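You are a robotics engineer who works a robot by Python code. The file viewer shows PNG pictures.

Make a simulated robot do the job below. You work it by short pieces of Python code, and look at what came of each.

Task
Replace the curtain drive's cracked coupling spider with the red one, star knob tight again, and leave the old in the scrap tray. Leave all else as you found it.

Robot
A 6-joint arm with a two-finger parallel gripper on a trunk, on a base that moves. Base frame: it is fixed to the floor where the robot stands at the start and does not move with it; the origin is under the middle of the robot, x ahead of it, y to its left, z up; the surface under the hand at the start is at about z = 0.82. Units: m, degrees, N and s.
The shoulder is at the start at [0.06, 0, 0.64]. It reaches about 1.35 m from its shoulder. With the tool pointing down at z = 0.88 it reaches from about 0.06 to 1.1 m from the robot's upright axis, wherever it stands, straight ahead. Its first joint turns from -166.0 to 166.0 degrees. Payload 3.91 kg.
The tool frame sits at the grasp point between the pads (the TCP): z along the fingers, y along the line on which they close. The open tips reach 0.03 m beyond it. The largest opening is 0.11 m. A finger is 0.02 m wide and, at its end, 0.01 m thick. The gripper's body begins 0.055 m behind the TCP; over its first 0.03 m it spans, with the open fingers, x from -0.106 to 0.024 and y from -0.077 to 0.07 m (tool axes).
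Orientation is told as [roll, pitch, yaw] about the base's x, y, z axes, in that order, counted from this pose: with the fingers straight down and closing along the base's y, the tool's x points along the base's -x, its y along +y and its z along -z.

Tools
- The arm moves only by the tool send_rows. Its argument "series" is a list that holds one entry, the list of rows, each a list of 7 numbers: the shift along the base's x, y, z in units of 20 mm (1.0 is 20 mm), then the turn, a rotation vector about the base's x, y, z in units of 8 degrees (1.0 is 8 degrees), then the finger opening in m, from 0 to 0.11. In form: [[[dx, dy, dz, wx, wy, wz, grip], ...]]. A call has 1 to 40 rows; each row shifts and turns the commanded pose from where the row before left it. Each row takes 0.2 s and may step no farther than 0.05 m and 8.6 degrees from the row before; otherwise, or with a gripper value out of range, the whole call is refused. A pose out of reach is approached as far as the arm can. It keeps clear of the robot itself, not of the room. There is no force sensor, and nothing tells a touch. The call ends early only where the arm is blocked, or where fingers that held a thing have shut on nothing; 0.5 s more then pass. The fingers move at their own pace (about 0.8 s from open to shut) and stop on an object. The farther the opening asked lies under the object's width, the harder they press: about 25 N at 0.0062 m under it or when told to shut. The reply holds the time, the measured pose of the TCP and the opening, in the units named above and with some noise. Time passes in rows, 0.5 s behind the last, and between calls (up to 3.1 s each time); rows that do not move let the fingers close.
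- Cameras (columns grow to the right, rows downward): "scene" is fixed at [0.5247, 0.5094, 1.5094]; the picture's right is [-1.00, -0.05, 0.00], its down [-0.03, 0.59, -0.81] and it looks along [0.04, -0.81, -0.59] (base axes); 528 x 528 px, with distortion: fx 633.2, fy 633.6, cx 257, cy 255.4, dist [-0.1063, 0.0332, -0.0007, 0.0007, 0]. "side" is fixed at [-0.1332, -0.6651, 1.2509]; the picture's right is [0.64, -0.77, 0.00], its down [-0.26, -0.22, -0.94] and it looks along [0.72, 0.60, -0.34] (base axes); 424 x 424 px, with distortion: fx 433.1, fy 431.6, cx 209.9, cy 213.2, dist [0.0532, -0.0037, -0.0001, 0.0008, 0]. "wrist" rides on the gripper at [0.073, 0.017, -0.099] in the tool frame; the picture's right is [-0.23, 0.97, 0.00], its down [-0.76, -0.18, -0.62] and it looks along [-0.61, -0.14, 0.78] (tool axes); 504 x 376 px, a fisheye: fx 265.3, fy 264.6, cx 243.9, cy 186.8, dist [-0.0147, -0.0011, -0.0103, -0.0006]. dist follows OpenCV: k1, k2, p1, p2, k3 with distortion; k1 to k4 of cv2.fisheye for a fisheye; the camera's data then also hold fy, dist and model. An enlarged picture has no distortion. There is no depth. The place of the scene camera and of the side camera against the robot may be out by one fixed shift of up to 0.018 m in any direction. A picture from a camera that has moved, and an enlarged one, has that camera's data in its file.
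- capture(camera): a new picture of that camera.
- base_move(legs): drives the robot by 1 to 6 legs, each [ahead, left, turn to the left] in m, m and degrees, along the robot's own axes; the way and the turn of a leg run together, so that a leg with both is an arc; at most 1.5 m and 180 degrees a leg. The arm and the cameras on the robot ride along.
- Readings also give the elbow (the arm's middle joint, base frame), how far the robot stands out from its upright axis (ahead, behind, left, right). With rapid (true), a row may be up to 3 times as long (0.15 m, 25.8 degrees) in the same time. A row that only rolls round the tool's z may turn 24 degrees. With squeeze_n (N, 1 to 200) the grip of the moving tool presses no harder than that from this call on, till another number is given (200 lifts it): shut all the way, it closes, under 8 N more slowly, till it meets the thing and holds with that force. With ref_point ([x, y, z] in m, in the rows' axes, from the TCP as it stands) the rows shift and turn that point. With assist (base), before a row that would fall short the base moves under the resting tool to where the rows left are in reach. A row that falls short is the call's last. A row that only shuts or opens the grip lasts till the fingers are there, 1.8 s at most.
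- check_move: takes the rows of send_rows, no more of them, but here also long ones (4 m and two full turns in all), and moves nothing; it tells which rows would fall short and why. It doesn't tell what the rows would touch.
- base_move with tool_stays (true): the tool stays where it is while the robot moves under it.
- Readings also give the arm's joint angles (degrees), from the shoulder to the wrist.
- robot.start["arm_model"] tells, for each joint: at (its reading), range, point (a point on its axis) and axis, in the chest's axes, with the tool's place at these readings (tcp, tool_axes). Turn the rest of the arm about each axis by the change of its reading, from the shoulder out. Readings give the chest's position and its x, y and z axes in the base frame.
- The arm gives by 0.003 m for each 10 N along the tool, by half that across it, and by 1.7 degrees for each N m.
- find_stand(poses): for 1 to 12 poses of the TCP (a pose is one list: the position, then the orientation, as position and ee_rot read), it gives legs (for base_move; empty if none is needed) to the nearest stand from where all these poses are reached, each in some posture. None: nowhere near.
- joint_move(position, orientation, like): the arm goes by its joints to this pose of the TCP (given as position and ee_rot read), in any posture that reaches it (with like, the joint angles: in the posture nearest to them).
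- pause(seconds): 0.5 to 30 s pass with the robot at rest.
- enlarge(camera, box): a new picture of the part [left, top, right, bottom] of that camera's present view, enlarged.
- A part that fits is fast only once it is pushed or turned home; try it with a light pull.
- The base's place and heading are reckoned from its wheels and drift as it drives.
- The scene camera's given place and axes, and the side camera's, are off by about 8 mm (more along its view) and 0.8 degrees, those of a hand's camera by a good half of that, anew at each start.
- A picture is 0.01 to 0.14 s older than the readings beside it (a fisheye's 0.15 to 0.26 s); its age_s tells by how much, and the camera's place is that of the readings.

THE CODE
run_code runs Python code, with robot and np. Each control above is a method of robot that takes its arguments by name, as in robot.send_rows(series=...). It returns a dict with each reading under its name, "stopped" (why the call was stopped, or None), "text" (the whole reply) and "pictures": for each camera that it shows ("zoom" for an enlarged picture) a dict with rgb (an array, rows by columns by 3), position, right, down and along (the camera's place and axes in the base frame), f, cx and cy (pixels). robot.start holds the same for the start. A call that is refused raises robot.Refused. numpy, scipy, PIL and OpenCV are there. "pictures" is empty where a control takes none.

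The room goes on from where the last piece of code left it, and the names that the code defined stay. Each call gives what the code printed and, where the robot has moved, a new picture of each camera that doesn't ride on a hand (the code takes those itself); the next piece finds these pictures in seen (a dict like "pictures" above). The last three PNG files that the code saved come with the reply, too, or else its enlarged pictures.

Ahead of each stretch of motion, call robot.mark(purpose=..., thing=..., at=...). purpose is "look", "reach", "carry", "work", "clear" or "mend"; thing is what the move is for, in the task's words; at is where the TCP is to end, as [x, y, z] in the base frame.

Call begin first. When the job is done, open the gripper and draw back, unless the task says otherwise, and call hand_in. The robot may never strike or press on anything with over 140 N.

Request:
begin()

```text
The code runs in /workdir/runs/start0.
t: 0.0
position: [0.7063, 0.0913, 1.2235]
ee_rot: [-0.1, 0.1, 0.0]
gripper_width: 0.1098
joint angles: [-8.0, 9.3, 0.0, 62.6, 0.0, 107.9, 8.0]
elbow: [0.1997, 0.0207, 1.215]
robot x, y, heading: [0.0027, 0.0006, 0.1]
stands out: [0.818, 0.305, 0.305, 0.305]
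chest position: [0.0624, 0.001, 0.6389]
chest axes: [[1.0, 0.0, -0.0036], [0.0, 1.0, -0.0004], [0.0036, 0.0004, 1.0]]
at 0 s; pictures: scene, side
```

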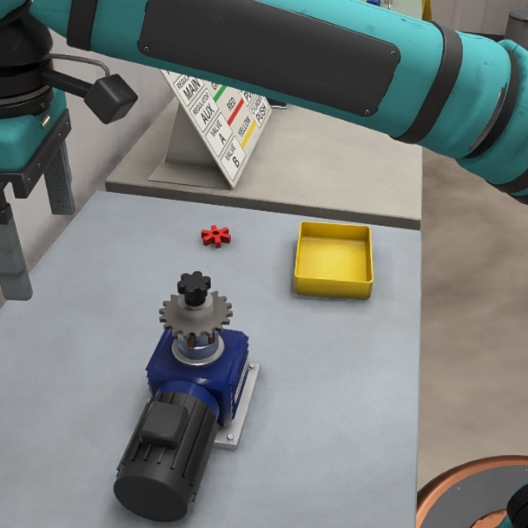

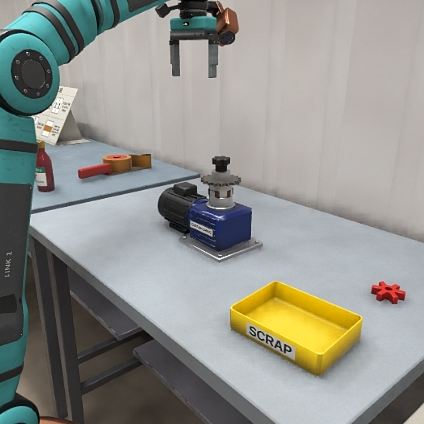

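```python
from PIL import Image
import cv2
print(robot.start.keys())
print(robot.start['arm_model'])
def save(p,name,s=1):
    im=Image.fromarray(np.asarray(p['rgb']).astype(np.uint8))
    if s!=1: im=im.resize((int(im.width*s),int(im.height*s)),Image.LANCZOS)
    im.save(name)
a=robot.enlarge(camera='scene',box=[140,260,260,380]); 
print(a['text']); print({k:v for k,v in a['pictures']['zoom'].items() if k!='rgb'}, a['pictures']['zoom']['rgb'].shape)
b=robot.enlarge(camera='side',box=[180,145,260,225])
w=robot.capture(camera='wrist')
print({k:v for k,v in w['pictures']['wrist'].items() if k!='rgb'})
za=a['pictures']['zoom']; zb=b['pictures']['zoom']; w0=w['pictures']['wrist']
save(za,'a.png');save(zb,'b.png');save(w0,'w.png',2)
```

```text
dict_keys(['stopped', 'text', 't', 'position', 'ee_rot', 'gripper_width', 'joint angles', 'elbow', 'robot x, y, heading', 'stands out', 'chest position', 'chest axes', 'pictures', 'arm_model'])
{'at': [-8.04, 9.33, 0.0, 62.62, -0.03, 107.9, 8.03], 'range': [[-164.0, 164.0], [-84.0, 118.0], [0.0, 0.0], [2.0, 147.0], [-164.0, 164.0], [-115.0, 115.0], [-172.0, 172.0]], 'point': [[-0.0018, -0.0002, -0.1493], [-0.0023, -0.0002, 0.0007], [0.0256, 0.0037, 0.1763], [0.1359, 0.0194, 0.5787], [0.2862, 0.0406, 0.6775], [0.636, 0.0901, 0.7941], [0.6365, 0.0901, 0.7241]], 'axis': [[0.0036, 0.0004, -1.0], [-0.1399, 0.9902, -0.0001], [0.0, 0.0, 0.0], [-0.1399, 0.9902, -0.0001], [0.9403, 0.1329, 0.3134], [-0.1398, 0.9902, -0.0006], [0.0063, 0.0003, -1.0]], 'slides': [False, False, False, False, False, False, False], 'tcp': [0.6373, 0.0901, 0.5891], 'tool_axes': [[-1.0, -0.0001, -0.0063], [-0.0001, 1.0, 0.0003], [0.0063, 0.0003, -1.0]]}
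4.36 times; it has an f, cx and cy of its own
{'position': array([0.5247, 0.5094, 1.5094]), 'right': array([-0.9989, -0.0473,  0.    ]), 'down': array([-0.0279,  0.5903, -0.8067]), 'along': array([ 0.0381, -0.8058, -0.591 ]), 'f': 2763.3, 'cx': 514.9, 'cy': -20.3, 'age_s': 0.065} (528, 528, 3)
{'position': array([0.6336, 0.1078, 1.3229]), 'right': array([ 2.277e-01,  9.738e-01, -7.000e-04]), 'down': array([ 0.7616, -0.1777,  0.6232]), 'along': array([ 0.6066, -0.1426, -0.7821]), 'f': 265.3, 'cx': 243.9, 'cy': 186.8, 'fy': 264.6, 'dist': array([-0.0147, -0.0011, -0.0103, -0.0006]), 'model': 'fisheye', 'age_s': 0.171}
at 0 s; pictures: a.png, b.png, w.png
```

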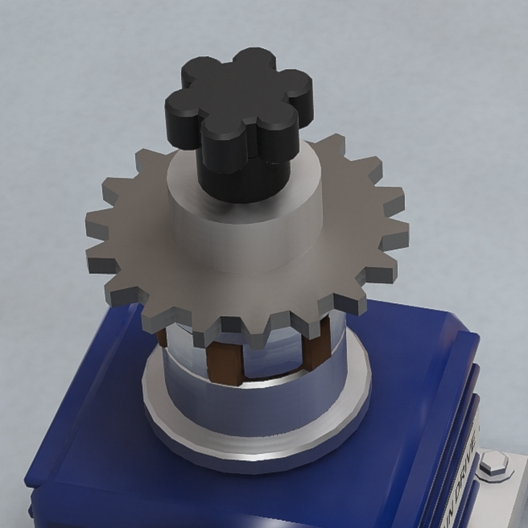

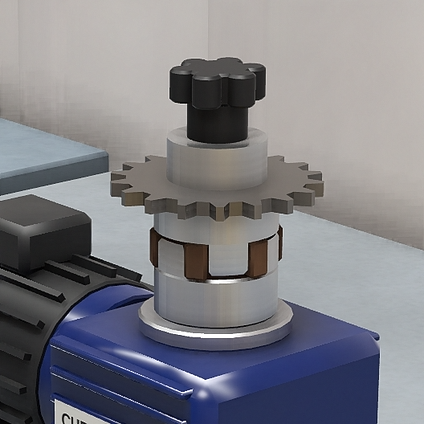

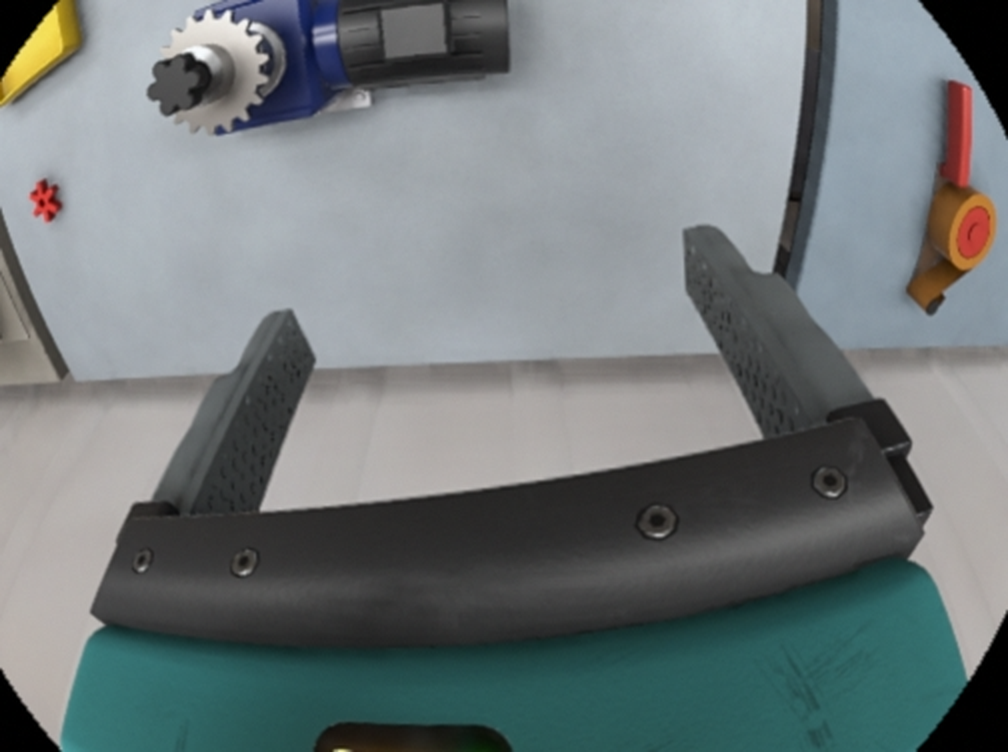

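```python
def Z(cam,box): return robot.enlarge(camera=cam,box=box)['pictures']['zoom']
zc=Z('scene',[186,206,246,266]); zd=Z('side',[358,262,418,322]); ze=Z('scene',[140,50,300,210])
save(zc,'a.png');save(zd,'b.png');save(ze,'c.png')
for z in (zc,zd): print({k:v for k,v in z.items() if k!='rgb'})
```

```text
{'position': array([0.5247, 0.5094, 1.5094]), 'right': array([-0.9989, -0.0473,  0.    ]), 'down': array([-0.0279,  0.5903, -0.8067]), 'along': array([ 0.0381, -0.8058, -0.591 ]), 'f': 5558.7, 'cx': 624.5, 'cy': 434.4, 'age_s': 0.065}
{'position': array([-0.1332, -0.6651,  1.2509]), 'right': array([ 0.6433, -0.7656,  0.    ]), 'down': array([-0.2634, -0.2213, -0.939 ]), 'along': array([ 0.7189,  0.604 , -0.344 ]), 'f': 3073.0, 'cx': -1036.7, 'cy': -343.1, 'age_s': 0.094}
at 0 s; pictures: a.png, b.png, c.png
```

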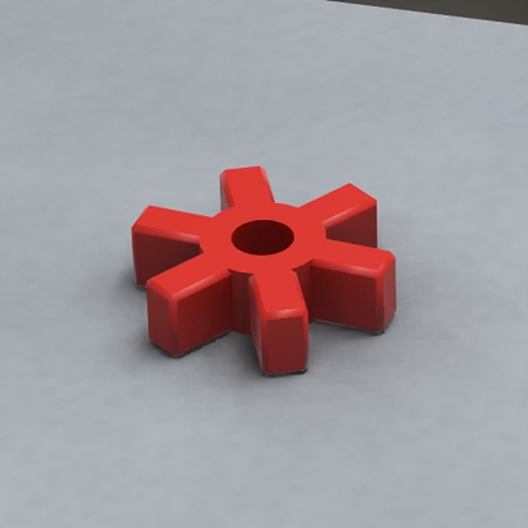

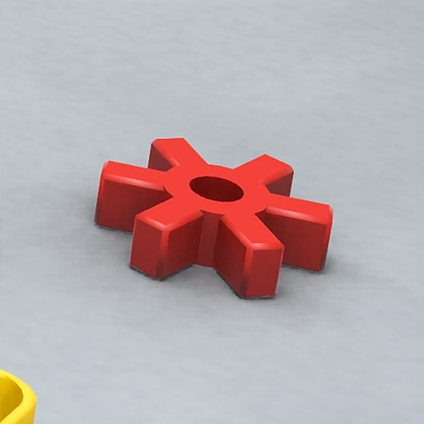

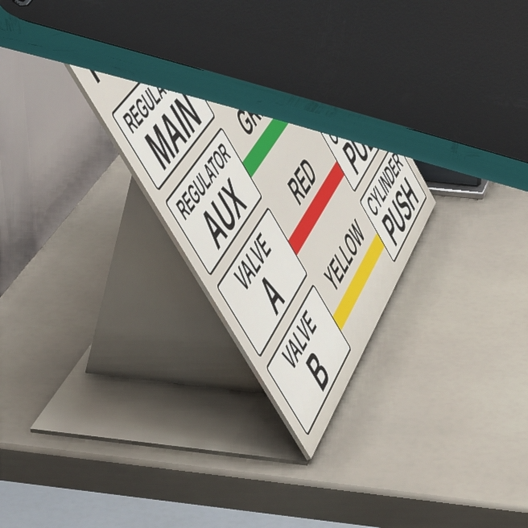

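```python
from scipy.spatial.transform import Rotation as Rot
from scipy.optimize import least_squares
np.set_printoptions(precision=4,suppress=True)
def axes(p):
    M=np.array([p['right'],p['down'],p['along']],float).T
    U,_,Vt=np.linalg.svd(M); return U@Vt
def ray(p,u,v):
    f=p['f']; fy=p.get('fy',f)
    if p.get('dist') is not None:
        K=np.array([[f,0,p['cx']],[0,fy,p['cy']],[0,0,1.]]); pt=np.array([[[u,v]]],float)
        if p.get('model')=='fisheye': x,y=cv2.fisheye.undistortPoints(pt,K,np.array(p['dist'],float))[0,0]
        else: x,y=cv2.undistortPoints(pt,K,np.array(p['dist'],float))[0,0]
    else: x,y=(u-p['cx'])/f,(v-p['cy'])/fy
    d=axes(p)@np.array([x,y,1.]); return np.array(p['position'],float),d/np.linalg.norm(d)
def proj(p,X):
    X=np.atleast_2d(X).astype(float); c=(X-np.array(p['position']))@axes(p)
    f=p['f']; fy=p.get('fy',f); K=np.array([[f,0,p['cx']],[0,fy,p['cy']],[0,0,1.]])
    if p.get('dist') is not None:
        if p.get('model')=='fisheye': return cv2.fisheye.projectPoints(c[None],np.zeros(3),np.zeros(3),K,np.array(p['dist'],float))[0][0]
        return cv2.projectPoints(c,np.zeros(3),np.zeros(3),K,np.array(p['dist'],float))[0][:,0]
    return np.c_[c[:,0]/c[:,2]*f+p['cx'],c[:,1]/c[:,2]*fy+p['cy']]
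def tri(*rs):
    A=np.zeros((3,3));b=np.zeros(3)
    for o,d in rs:
        P=np.eye(3)-np.outer(d,d);A+=P;b+=P@o
    X=np.linalg.solve(A,b)
    return X,[round(float(np.linalg.norm(np.cross(X-o,d))),4) for o,d in rs]
def onz(p,u,v,z):
    o,d=ray(p,u,v); return o+d*(z-o[2])/d[2]
print('knob top',tri(ray(za,240,92),ray(zb,217,66)), tri(ray(za,240,92),ray(zb,217,66),ray(w0,88,42)))
print('spider top',tri(ray(zc,263,237),ray(zd,216,188)),tri(ray(zc,263,237),ray(zd,216,188),ray(w0,22,100)))
S=robot.start['pictures']['scene'];D=robot.start['pictures']['side']
for s,d in [((299,222),(362,317)),((371,226),(322,354)),((373,282),(230,308)),((294,277),(275,281))]:
    print('tray',tri(ray(S,*s),ray(D,*d)))
zw=Z('wrist',[60,0,160,80]); save(zw,'a.png'); print({k:v for k,v in zw.items() if k!='rgb'})
zw2=Z('wrist',[0,70,60,130]); save(zw2,'b.png')
zs=Z('side',[150,140,280,270]); save(zs,'c.png',2)
```

```text
knob top (array([ 0.6228, -0.0689,  1.0378]), [0.007, 0.007]) (array([ 0.6155, -0.0702,  1.0389]), [0.0119, 0.0048, 0.0095])
spider top (array([ 0.6432, -0.4594,  0.8393]), [0.0084, 0.0084]) (array([ 0.6325, -0.4568,  0.8402]), [0.0168, 0.0034, 0.0148])
tray (array([ 0.4878, -0.4701,  0.8605]), [0.0097, 0.0097])
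tray (array([ 0.356 , -0.4648,  0.8624]), [0.0074, 0.0074])
tray (array([ 0.3671, -0.2981,  0.8624]), [0.0092, 0.0092])
tray (array([ 0.4961, -0.3041,  0.8616]), [0.01, 0.01])
{'position': array([0.6336, 0.1078, 1.3229]), 'right': array([ 0.2277,  0.9738, -0.0007]), 'down': array([ 0.7616, -0.1777,  0.6232]), 'along': array([ 0.6066, -0.1426, -0.7821]), 'f': 639.9, 'cx': 727.2, 'cy': 764.7, 'age_s': 0.171}
at 0 s; pictures: a.png, b.png, c.png
```

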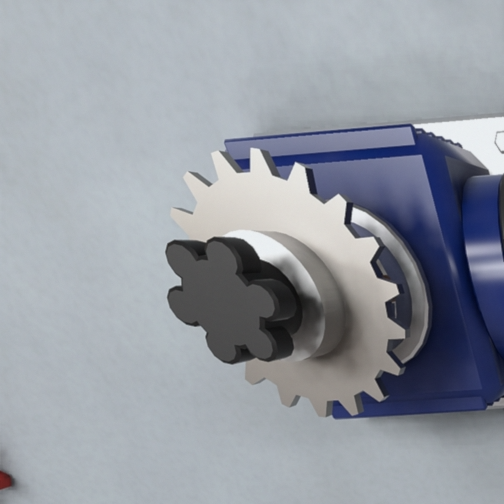

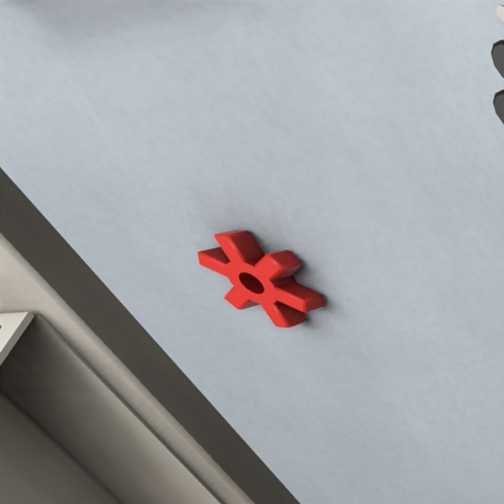

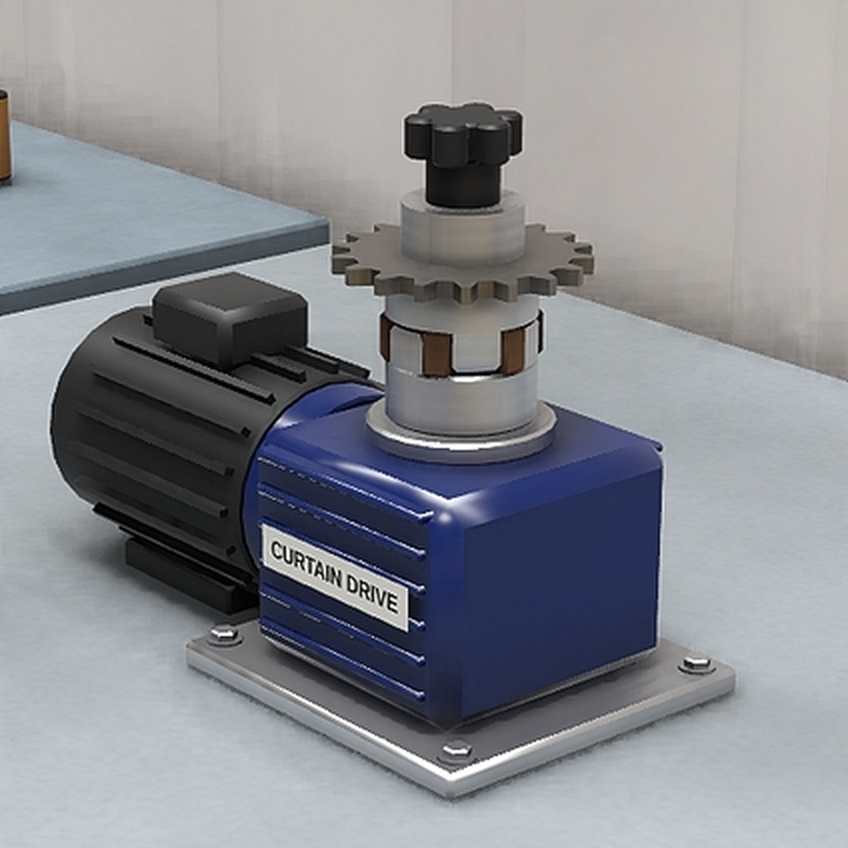

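```python
zf=Z('side',[160,20,230,90]); save(zf,'a.png',2)
zwl=Z('wrist',[100,135,180,215]); save(zwl,'b.png',2)
zwr=Z('wrist',[320,95,400,175]); save(zwr,'c.png',2)
r=robot.capture(camera='wrist'); print(r['text']); print(r.keys())
for i in range(5):
    p=robot.capture(camera='wrist')['pictures']['wrist']; print(p['position'],p['right'],p['along'])
```

```text
taken
dict_keys(['stopped', 'text', 'taken', 'pictures'])
[0.6336 0.1078 1.3229] [ 0.2277  0.9738 -0.0007] [ 0.6066 -0.1426 -0.7821]
[0.6336 0.1078 1.3229] [ 0.2277  0.9738 -0.0007] [ 0.6066 -0.1426 -0.7821]
[0.6336 0.1078 1.3229] [ 0.2277  0.9738 -0.0007] [ 0.6066 -0.1426 -0.7821]
[0.6336 0.1078 1.3229] [ 0.2277  0.9738 -0.0007] [ 0.6066 -0.1426 -0.7821]
[0.6336 0.1078 1.3229] [ 0.2277  0.9738 -0.0007] [ 0.6066 -0.1426 -0.7821]
at 0 s; pictures: a.png, b.png, c.png
```

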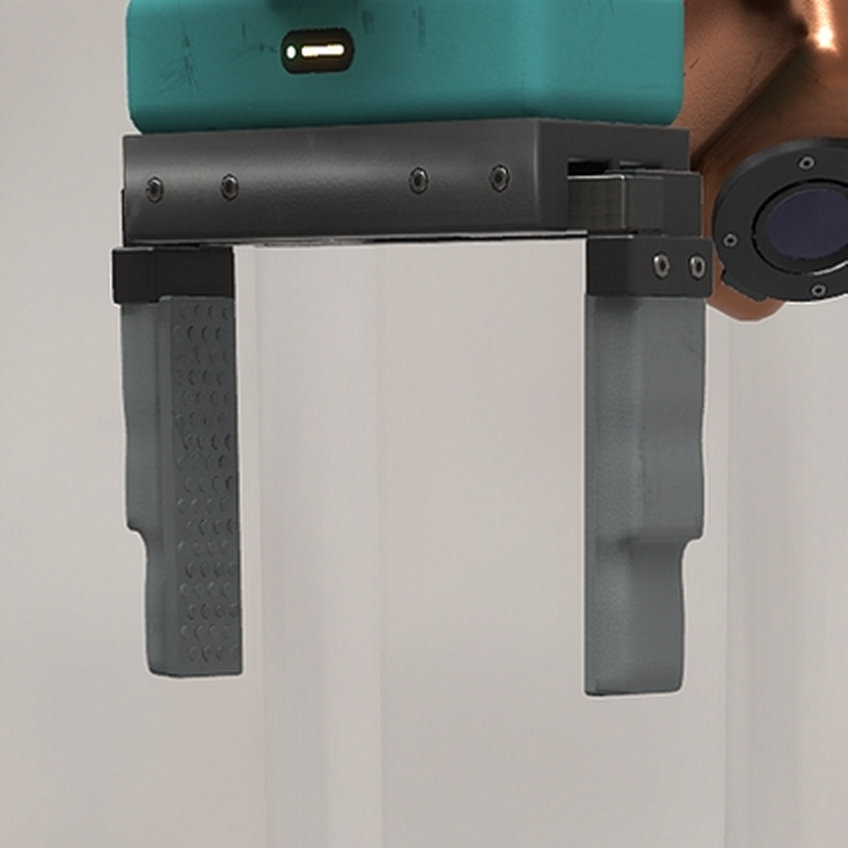

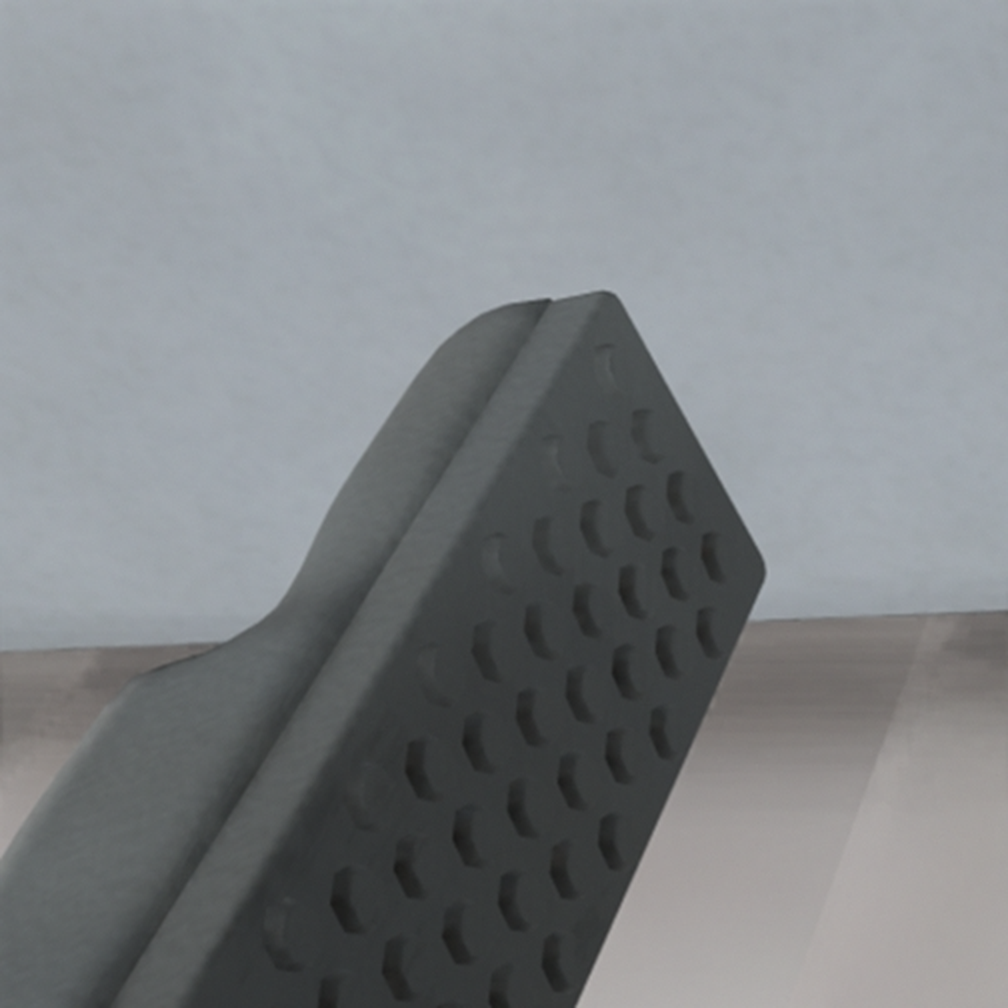

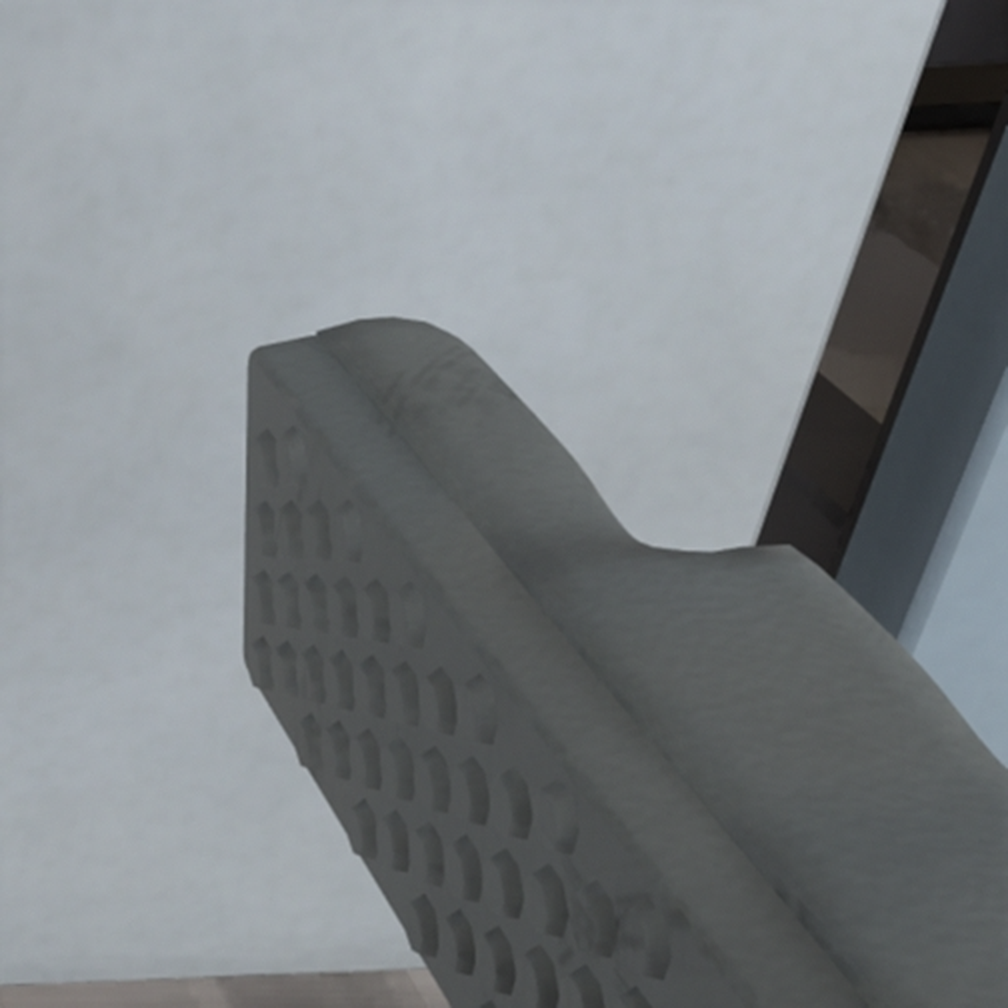

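```python
R0=np.diag([-1.,1,-1])
def Rtool(rpy): return Rot.from_euler('xyz',rpy,degrees=True).as_matrix()@R0
st=robot.start
Rt=Rtool(st['ee_rot']); pt=np.array(st['position'])
print('cam in tool',Rt.T@(w0['position']-pt)); print(Rt.T@axes(w0))
for nm,z,sy in (('L',zwl,-1),('R',zwr,1)):
    for sx in (1,-1):
        X=pt+Rt@np.array([sx*.01,sy*.055,.03]); print(nm,sx,proj(z,X)*2, 'side',proj(zf,X)*2)
    print(z['f'])
zS1=Z('scene',[190,340,300,450]); save(zS1,'a.png',2)
zS2=Z('scene',[280,205,385,310]); save(zS2,'b.png',2)
zD2=Z('side',[220,260,370,410]); save(zD2,'c.png',2)
```

```text
cam in tool [ 0.0729  0.0163 -0.0993]
[[-0.2278 -0.7605 -0.608 ]
 [ 0.9737 -0.1788 -0.1412]
 [-0.0013 -0.6242  0.7813]]
L 1 [[668.8583 276.1988]] side [[587.7813 718.7774]]
L -1 [[821.5955 560.2995]] side [[652.3808 714.7386]]
1361.2
R 1 [[222.6765 344.577 ]] side [[187.3414 701.1463]]
R -1 [[220.1198 658.791 ]] side [[253.2491 697.5737]]
1217.8
at 0 s; pictures: a.png, b.png, c.png
```

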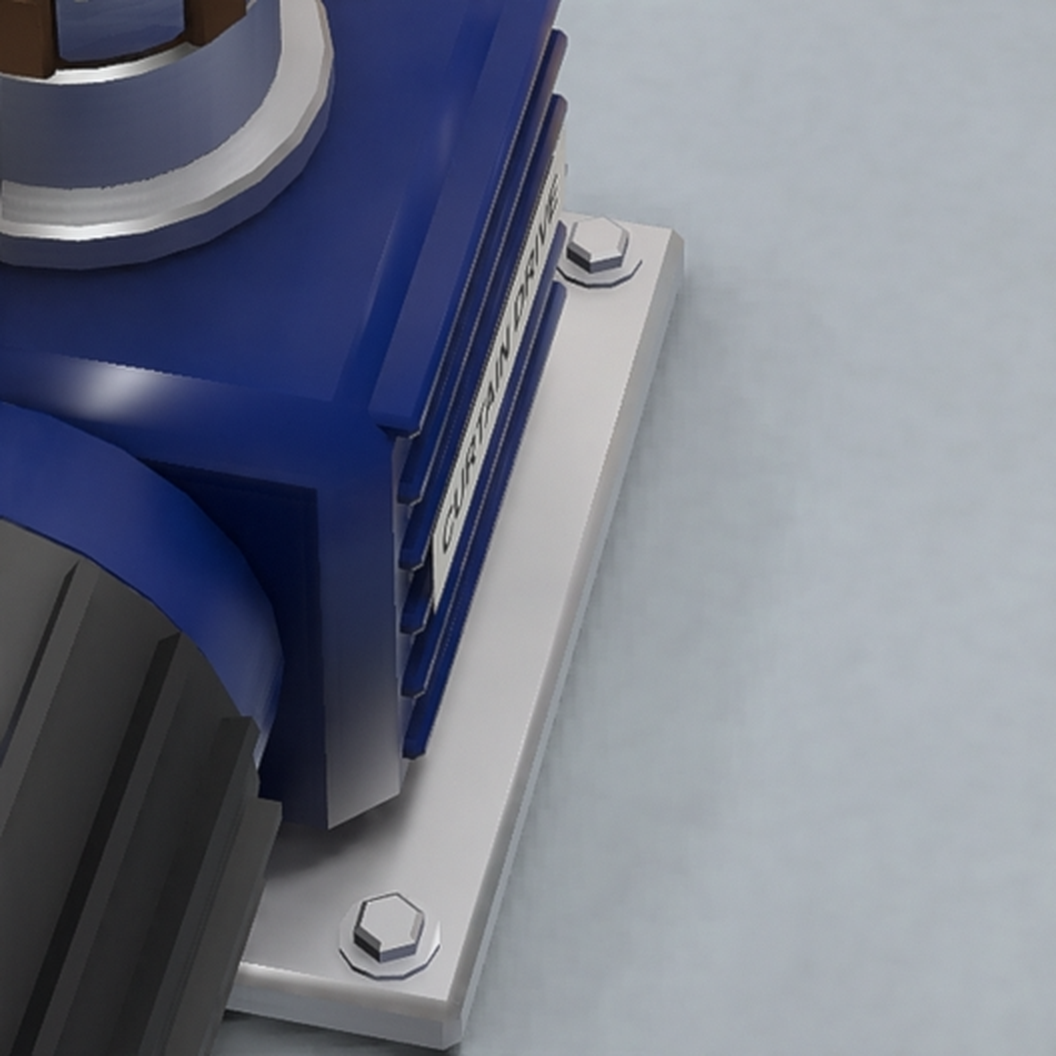

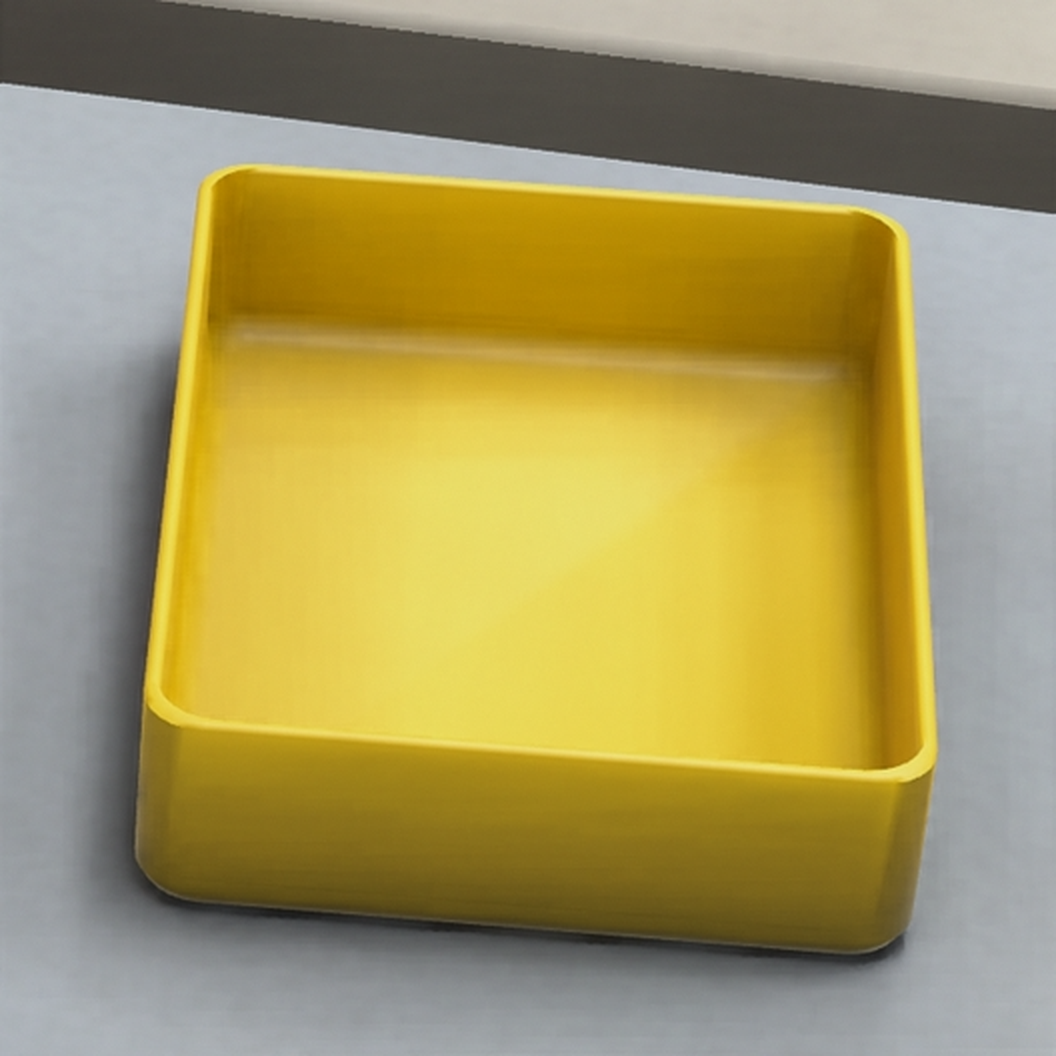

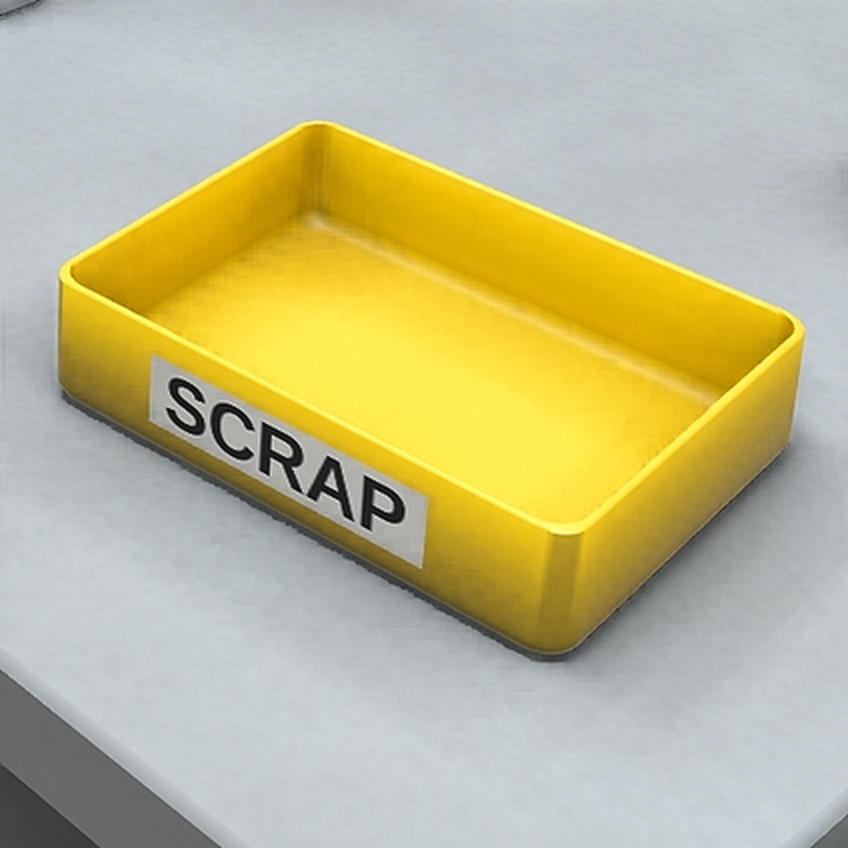

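```python
OBS=[]  # (cam, pic, u, v, landmark name or ('tool', xyz), pose id, sigma_m)
POSE={0:(pt.copy(),Rt.copy())}
def ob(cam,p,u,v,L,pid=0,s=1,sig=0.0004):
    q={k:w for k,w in p.items() if k!='rgb'}
    OBS.append((cam,q,(u+.5)/s-.5,(v+.5)/s-.5,L,pid,sig))
ob('scene',za,240,92,'knob');ob('side',zb,217,66,'knob');ob('wrist',zw,222,299,'knob')
ob('scene',zc,263,237,'red');ob('side',zd,216,188,'red');ob('wrist',zw2,251,282,'red')
ob('scene',zS1,597,238,'bA',s=2);ob('side',zs,456,746,'bA',s=2)
ob('scene',zS1,389,921,'bB',s=2);ob('side',zs,222,631,'bB',s=2)
for n,a_,b_ in (('t1',(217,175),(799,322)),('t2',(886,218),(567,530)),('t3',(918,771),(66,272)),('t4',(161,712),(318,124))):
    ob('scene',zS2,*a_,n,s=2,sig=.001);ob('side',zD2,*b_,n,s=2,sig=.001)
g=.0549
ob('wrist',zwl,612,288,('tool',[.01,-g,.03]),s=2);ob('wrist',zwl,769,572,('tool',[-.01,-g,.03]),s=2)
ob('wrist',zwr,249,349,('tool',[.01,g,.03]),s=2);ob('wrist',zwr,245,664,('tool',[-.01,g,.03]),s=2)
ob('side',zf,585,695,('tool',[.01,-g,.03]),s=2);ob('side',zf,243,674,('tool',[-.01,g,.03]),s=2)
CAL={c:np.zeros(6) for c in ('scene','side','wrist')}
def corr(cam,p,c=None,dp=None):
    c=CAL[cam] if c is None else c
    A=axes(p); q=dict(p); pos=np.array(p['position'])+A@c[:3]; A2=A@Rot.from_rotvec(c[3:]).as_matrix()
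    if dp is not None:
        d,p0=dp; Q=Rot.from_rotvec(d[3:]).as_matrix(); pos=p0+d[:3]+Q@(pos-p0); A2=Q@A2
    q['position']=pos; q['right'],q['down'],q['along']=A2.T; return q
LM={}
def BA(verbose=True):
    global DP
    names=sorted({o[4] for o in OBS if isinstance(o[4],str)}); pids=sorted(POSE)
    X0=[LM.get(n,None) if n in LM else tri(*[ray(corr(o[0],o[1]),o[2],o[3]) for o in OBS if isinstance(o[4],str) and o[4]==n])[0] for n in names]
    cams=['scene','side','wrist']
    pre=[]
    for cam,p,u,v,L,pid,sig in OBS:
        o,d=ray(p,u,v); A=axes(p); dc=A.T@d; e1=np.cross([0,1,0],dc); e1/=np.linalg.norm(e1); e2=np.cross(dc,e1); pre.append((o,A,np.array([e1,e2])))
    x0=np.r_[np.concatenate([CAL[c] for c in cams]),np.zeros(6*len(pids)),np.ravel(X0)]
    def f(x):
        C=x[:18].reshape(3,6); P=x[18:18+6*len(pids)].reshape(-1,6); X=x[18+6*len(pids):].reshape(-1,3); r=[]
        RC=Rot.from_rotvec(C[:,3:]).as_matrix(); RP=Rot.from_rotvec(P[:,3:]).as_matrix()
        for (cam,p,u,v,L,pid,sig),(o,A,E) in zip(OBS,pre):
            ci=cams.index(cam); pi=pids.index(pid); p0,Rr=POSE[pid]
            pos=o+A@C[ci,:3]; A2=A@RC[ci]
            if cam=='wrist': pos=p0+P[pi,:3]+RP[pi]@(pos-p0); A2=RP[pi]@A2
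            W=X[names.index(L)] if isinstance(L,str) else p0+P[pi,:3]+RP[pi]@Rr@np.array(L[1])
            r.append(E@(A2.T@(W-pos))/sig)
        pr=[C[0]/np.r_[[.012]*3,[.012]*3],C[1]/np.r_[[.012]*3,[.012]*3],C[2]/np.r_[[.004]*3,[.007]*3],(P/np.r_[[.0004]*3,[.0015]*3]).ravel()]
        return np.r_[np.ravel(r),np.concatenate(pr)]
    s=least_squares(f,x0,x_scale=.001); x=s.x
    cov=np.linalg.inv(s.jac.T@s.jac); sd=np.sqrt(np.diag(cov))
    for i,c in enumerate(cams): CAL[c]=x[6*i:6*i+6]
    DP={pid:(x[18+6*i:24+6*i],POSE[pid][0]) for i,pid in enumerate(pids)}
    k=18+6*len(pids)
    for i,n in enumerate(names): LM[n]=x[k+3*i:k+3*i+3]
    if verbose:
        for i,c in enumerate(cams): print(c,CAL[c][:3],np.degrees(CAL[c][3:]))
        for i,n in enumerate(names): print(n,LM[n],sd[k+3*i:k+3*i+3])
        rr=s.fun[:2*len(OBS)].reshape(-1,2); print('rms',rr.std())
        for o,e in zip(OBS,rr):
            if np.abs(e).max()>2: print(' big',o[0],o[4],o[5],e)
BA()
K=LM['knob']
cza=corr('scene',za); czb=corr('side',zb)
for u,v in [(255,57),(293,80),(279,115),(224,128),(184,102),(201,68)]:
    X=onz(cza,u,v,K[2])-K; print('lobe',np.hypot(*X[:2]).round(4),np.degrees(np.arctan2(X[1],X[0])).round(1))
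czc=corr('scene',zc)
for u,v in [(241,169),(364,191),(386,259),(282,314),(162,291),(141,214)]:
    X=onz(czc,u,v,LM['red'][2])-LM['red']; print('leg',np.hypot(*X[:2]).round(4),np.degrees(np.arctan2(X[1],X[0])).round(1))
```

```text
scene [ 0.0147 -0.0009 -0.0014] [-0.6076  0.3551 -0.1663]
side [-0.0091 -0.0014  0.0092] [-0.1714  0.4861  0.1906]
wrist [ 0.0011 -0.0018  0.0059] [-0.1657 -0.0329 -0.2476]
bA [ 0.541  -0.1251  0.8372] [0.0022 0.0023 0.0029]
bB [0.5629 0.0017 0.8369] [0.0021 0.0021 0.0029]
knob [ 0.608  -0.0732  1.0331] [0.0014 0.0014 0.0015]
red [ 0.6252 -0.4548  0.8376] [0.0029 0.0039 0.0033]
t1 [ 0.4666 -0.4638  0.8612] [0.0034 0.0039 0.0035]
t2 [ 0.3446 -0.4548  0.8617] [0.0039 0.0038 0.0038]
t3 [ 0.3557 -0.2943  0.8628] [0.0033 0.0032 0.0036]
t4 [ 0.4775 -0.3037  0.8617] [0.0028 0.0031 0.0032]
rms 0.3029564121724551
lobe 0.0156 -98.3
lobe 0.0151 -157.1
lobe 0.015 141.5
lobe 0.0157 81.2
lobe 0.0155 19.3
lobe 0.0155 -39.2
leg 0.0263 -74.2
leg 0.0271 -137.4
leg 0.0275 165.9
leg 0.0285 103.5
leg 0.0283 47.4
leg 0.0277 -15.1
at 0 s; pictures: none, as the robot has not moved
```

```python
def rz(p,u,v,c):
    # closest point of ray to the vertical axis through c: signed radius and z
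    o,d=ray(p,u,v); t=np.dot(c[:2]-o[:2],d[:2])/np.dot(d[:2],d[:2]); X=o+t*d
    n=np.array([d[1],-d[0]]);n/=np.linalg.norm(n)
    return round(float(np.dot(X[:2]-c[:2],n)),4),round(float(X[2]),4)
def oncyl(p,u,v,c,r):
    o,d=ray(p,u,v); a=d[:2]@d[:2]; e=o[:2]-c[:2]; b=2*e@d[:2]; cc=e@e-r*r
    t=(-b-np.sqrt(max(b*b-4*a*cc,0)))/2/a; X=o+t*d
    return round(float(np.degrees(np.arctan2(X[1]-c[1],X[0]-c[0]))),1),round(float(X[2]),4)
for n,(u,v) in dict(knobL=(169,72),knobR=(266,70),knobLb=(169,98),neckL=(187,135),neckR=(248,135),bossL=(167,137),bossR=(267,137),bossLb=(167,175),sprL=(110,175),sprR=(324,178),sprRb=(324,191),hubL=(154,310),hubR=(279,310),legL=(150,230),legLb=(150,260),legR=(283,226),flL=(139,312),flR=(292,312)).items(): print(n,rz(czb,u,v,K))
for u,v in [(185,243),(207,246),(187,278),(207,279),(247,243),(268,240),(247,277)]: print(oncyl(czb,u,v,K,.027))
for u,v in [(207,347),(239,347),(209,382),(240,386),(311,370),(331,355)]: print(oncyl(cza,u,v,K,.0285))
save(zb,'a.png',2.4); save(za,'b.png',2)
CP=pt.copy(); CY=0.0; CG=.11
def mkrows(wps,p=None,y=None,g=None,vmax=.04,wmax=8.4):
    # wps: list of (pos,yaw,grip[,n])
    p=CP.copy() if p is None else np.array(p); y=CY if y is None else y; g=CG if g is None else g; rows=[]
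    for wp in wps:
        q=np.array(wp[0],float); n=max(1,int(np.ceil(np.linalg.norm(q-p)/vmax-1e-9)),int(np.ceil(abs(wp[1]-y)/wmax-1e-9)))
        if len(wp)>3: n=wp[3]
        for i in range(n): rows.append([*map(float,(q-p)/n/.02),0.,0.,float((wp[1]-y)/n/8),float(g+(wp[2]-g)*(i+1)/n)])
        p,y,g=q,wp[1],wp[2]
    return rows,p,y,g
rows,*_=mkrows([([K[0],K[1],1.10],-158.7,.07)])
print(len(rows)); print(robot.check_move(series=[rows])['text'])
print(robot.check_move(series=[rows+[[0,0,-2.5,0,0,0,.07]]+[[0,0,0,0,0,2.5,.07]]*15])['text'])
```

```text
knobL (-0.0199, 1.0306)
knobR (0.0206, 1.0317)
knobLb (-0.0199, 1.0195)
neckL (-0.0123, 1.0035)
neckR (0.0134, 1.0037)
bossL (-0.0207, 1.0027)
bossR (0.0215, 1.0029)
bossLb (-0.0207, 0.9861)
sprL (-0.0449, 0.9864)
sprR (0.0459, 0.9857)
sprRb (0.046, 0.98)
hubL (-0.0263, 0.9255)
hubR (0.0279, 0.926)
legL (-0.028, 0.9617)
legLb (-0.028, 0.9483)
legR (0.0289, 0.964)
flL (-0.0328, 0.9247)
flR (0.0335, 0.9253)
(-169.8, 0.9632)
(-149.2, 0.9629)
(-167.7, 0.948)
(-149.0, 0.9484)
(-112.4, 0.9633)
(-86.4, 0.9621)
(-112.0, 0.9483)
(69.8, 0.962)
(89.1, 0.9642)
(69.2, 0.9481)
(88.0, 0.9488)
(130.5, 0.9493)
(146.1, 0.9498)
19
every row is in reach
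every row is in reach
at 0 s; pictures: scene, side, a.png, b.png
```

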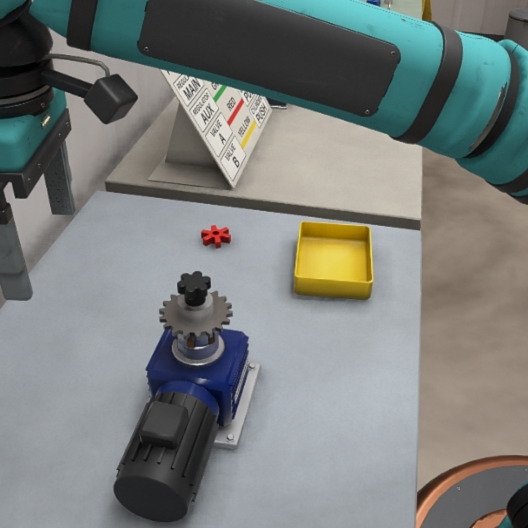

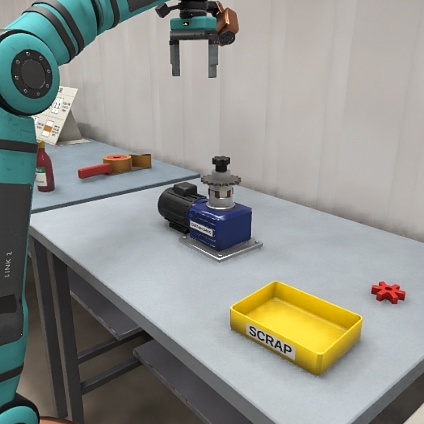

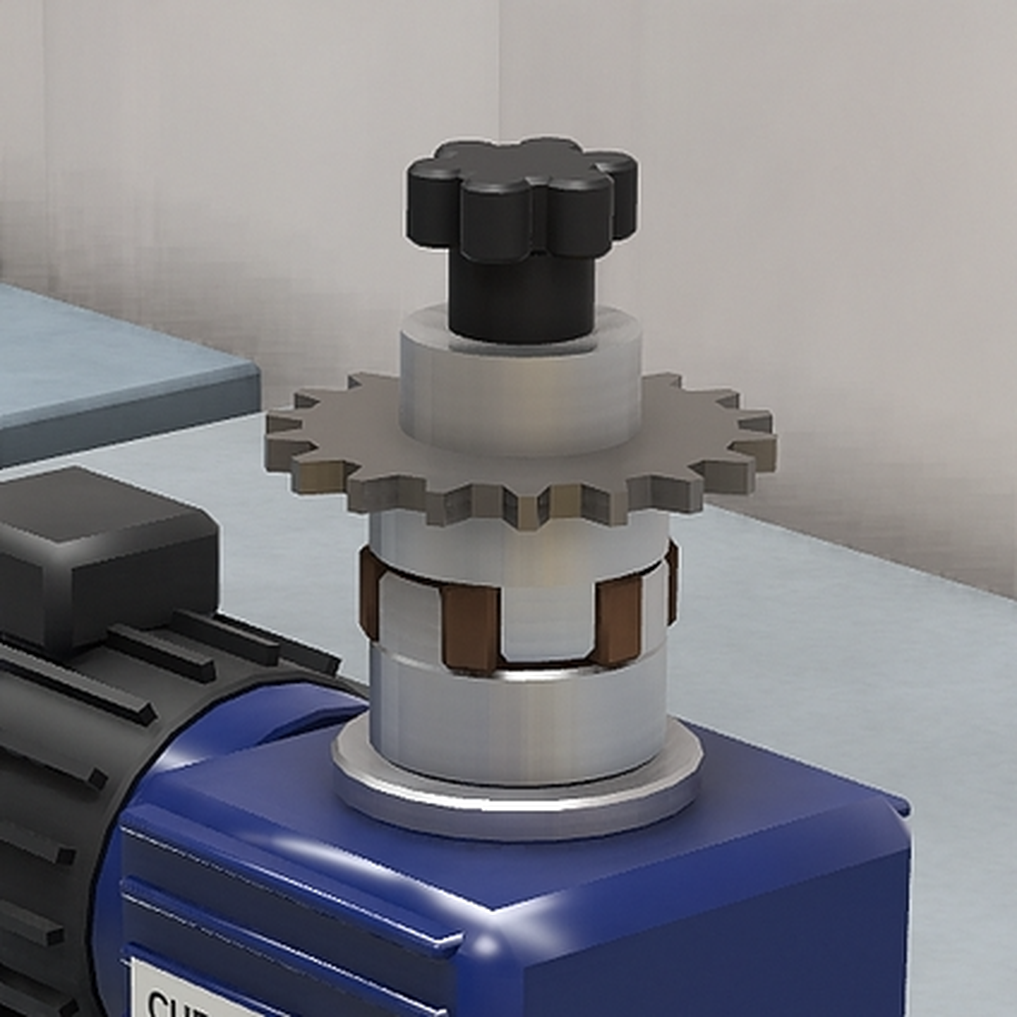

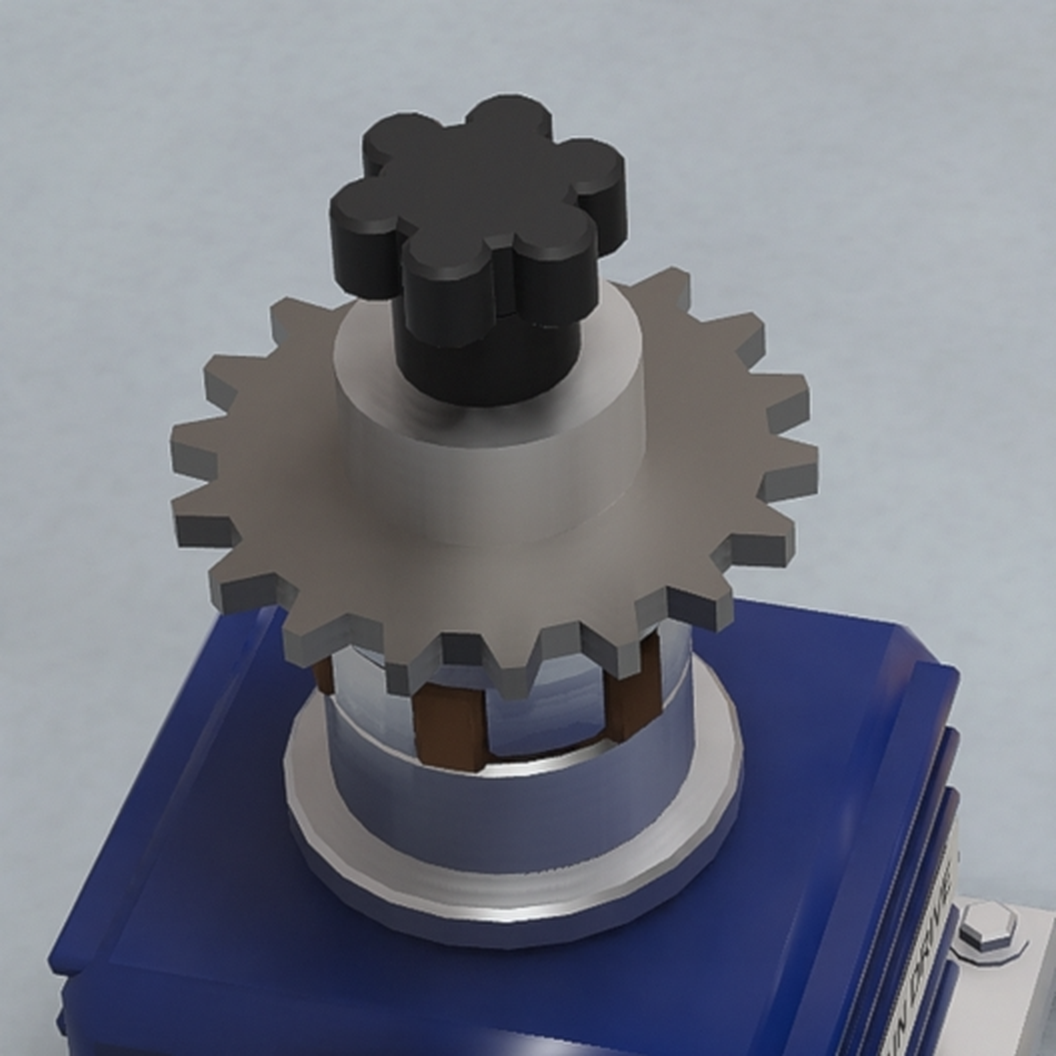

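```python
LOG=[];PID=0
def send(rows,p,y,g,**kw):
    global CP,CY,CG,PID,last
    r=robot.send_rows(series=[rows],**kw); last=r
    CP,CY,CG=np.array(p,float),y,g; PID+=1
    LOG.append((PID,CP.copy(),CY,CG,np.array(r['position']),np.array(r['ee_rot']),r['gripper_width'],r['joint angles']))
    print('id',PID,'t',r['t'],'stopped',r['stopped'],'pos',np.array(r['position']),'err',np.array(r['position'])-CP,'rot',r['ee_rot'],'cmd yaw',round(CY,1),'w',r['gripper_width'],'j',r['joint angles'])
    if r['stopped']: print(r['text'])
    return r
def go(wps,vmax=.04,wmax=8.4,**kw):
    return send(*mkrows(wps,vmax=vmax,wmax=wmax),**kw)
def curve(pts,yaw,grip,n,ease=True,yspan=(0,1),gspan=(0,1)):
    # Bezier from the commanded pose through control points, even in arc length with gentle ends
    from math import comb
    P=np.array([CP]+list(pts),float); m=len(P)-1; t=np.linspace(0,1,400)
    B=sum(comb(m,i)*((1-t)**(m-i)*t**i)[:,None]*P[i] for i in range(m+1))
    L=np.r_[0,np.cumsum(np.linalg.norm(np.diff(B,axis=0),axis=1))]; out=[]
    for i in range(1,n+1):
        u=i/n; s=(0.35*u+0.65*(3*u*u-2*u**3)) if ease else u
        q=[np.interp(s*L[-1],L,B[:,k]) for k in range(3)]
        fy=np.clip((u-yspan[0])/(yspan[1]-yspan[0]),0,1); fg=np.clip((u-gspan[0])/(gspan[1]-gspan[0]),0,1)
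        out.append((q,CY+(yaw-CY)*fy,CG+(grip-CG)*fg,1))
    return out
def keep():
    POSE[PID]=(np.array(last['position']),Rtool(last['ee_rot']))
def ZA(cam,X,half):
    p=robot.capture(camera=cam)['pictures'][cam]; u,v=proj(corr(cam,p),X)[0]; H,W=p['rgb'].shape[:2]
    u=int(np.clip(u,half,W-half)); v=int(np.clip(v,half,H-half))
    return Z(cam,[u-half,v-half,u+half,v+half])
robot.mark(purpose='reach',thing='star knob',at=[float(K[0]),float(K[1]),1.044])
r=go(curve([[K[0]+.01,K[1]+.015,1.17],[K[0],K[1],1.078]],-158.7,.066,19))
keep()
z1w=ZA('wrist',K,70); z1s=ZA('scene',K+[0,0,.01],55); z1d=ZA('side',K+[0,0,.01],36)
save(z1w,'a.png',2);save(z1s,'b.png',2);save(z1d,'c.png',2)
```

```text
id 1 t 4.9 stopped None pos [ 0.6063 -0.0732  1.0785] err [-0.0017 -0.      0.0005] rot [-0.2, -0.1, -158.6] cmd yaw -158.7 w 0.0658 j [7.8, -4.3, 0.0, 93.8, 0.1, 90.5, 150.8]
at 5 s; pictures: scene, side, a.png, b.png, c.png
```

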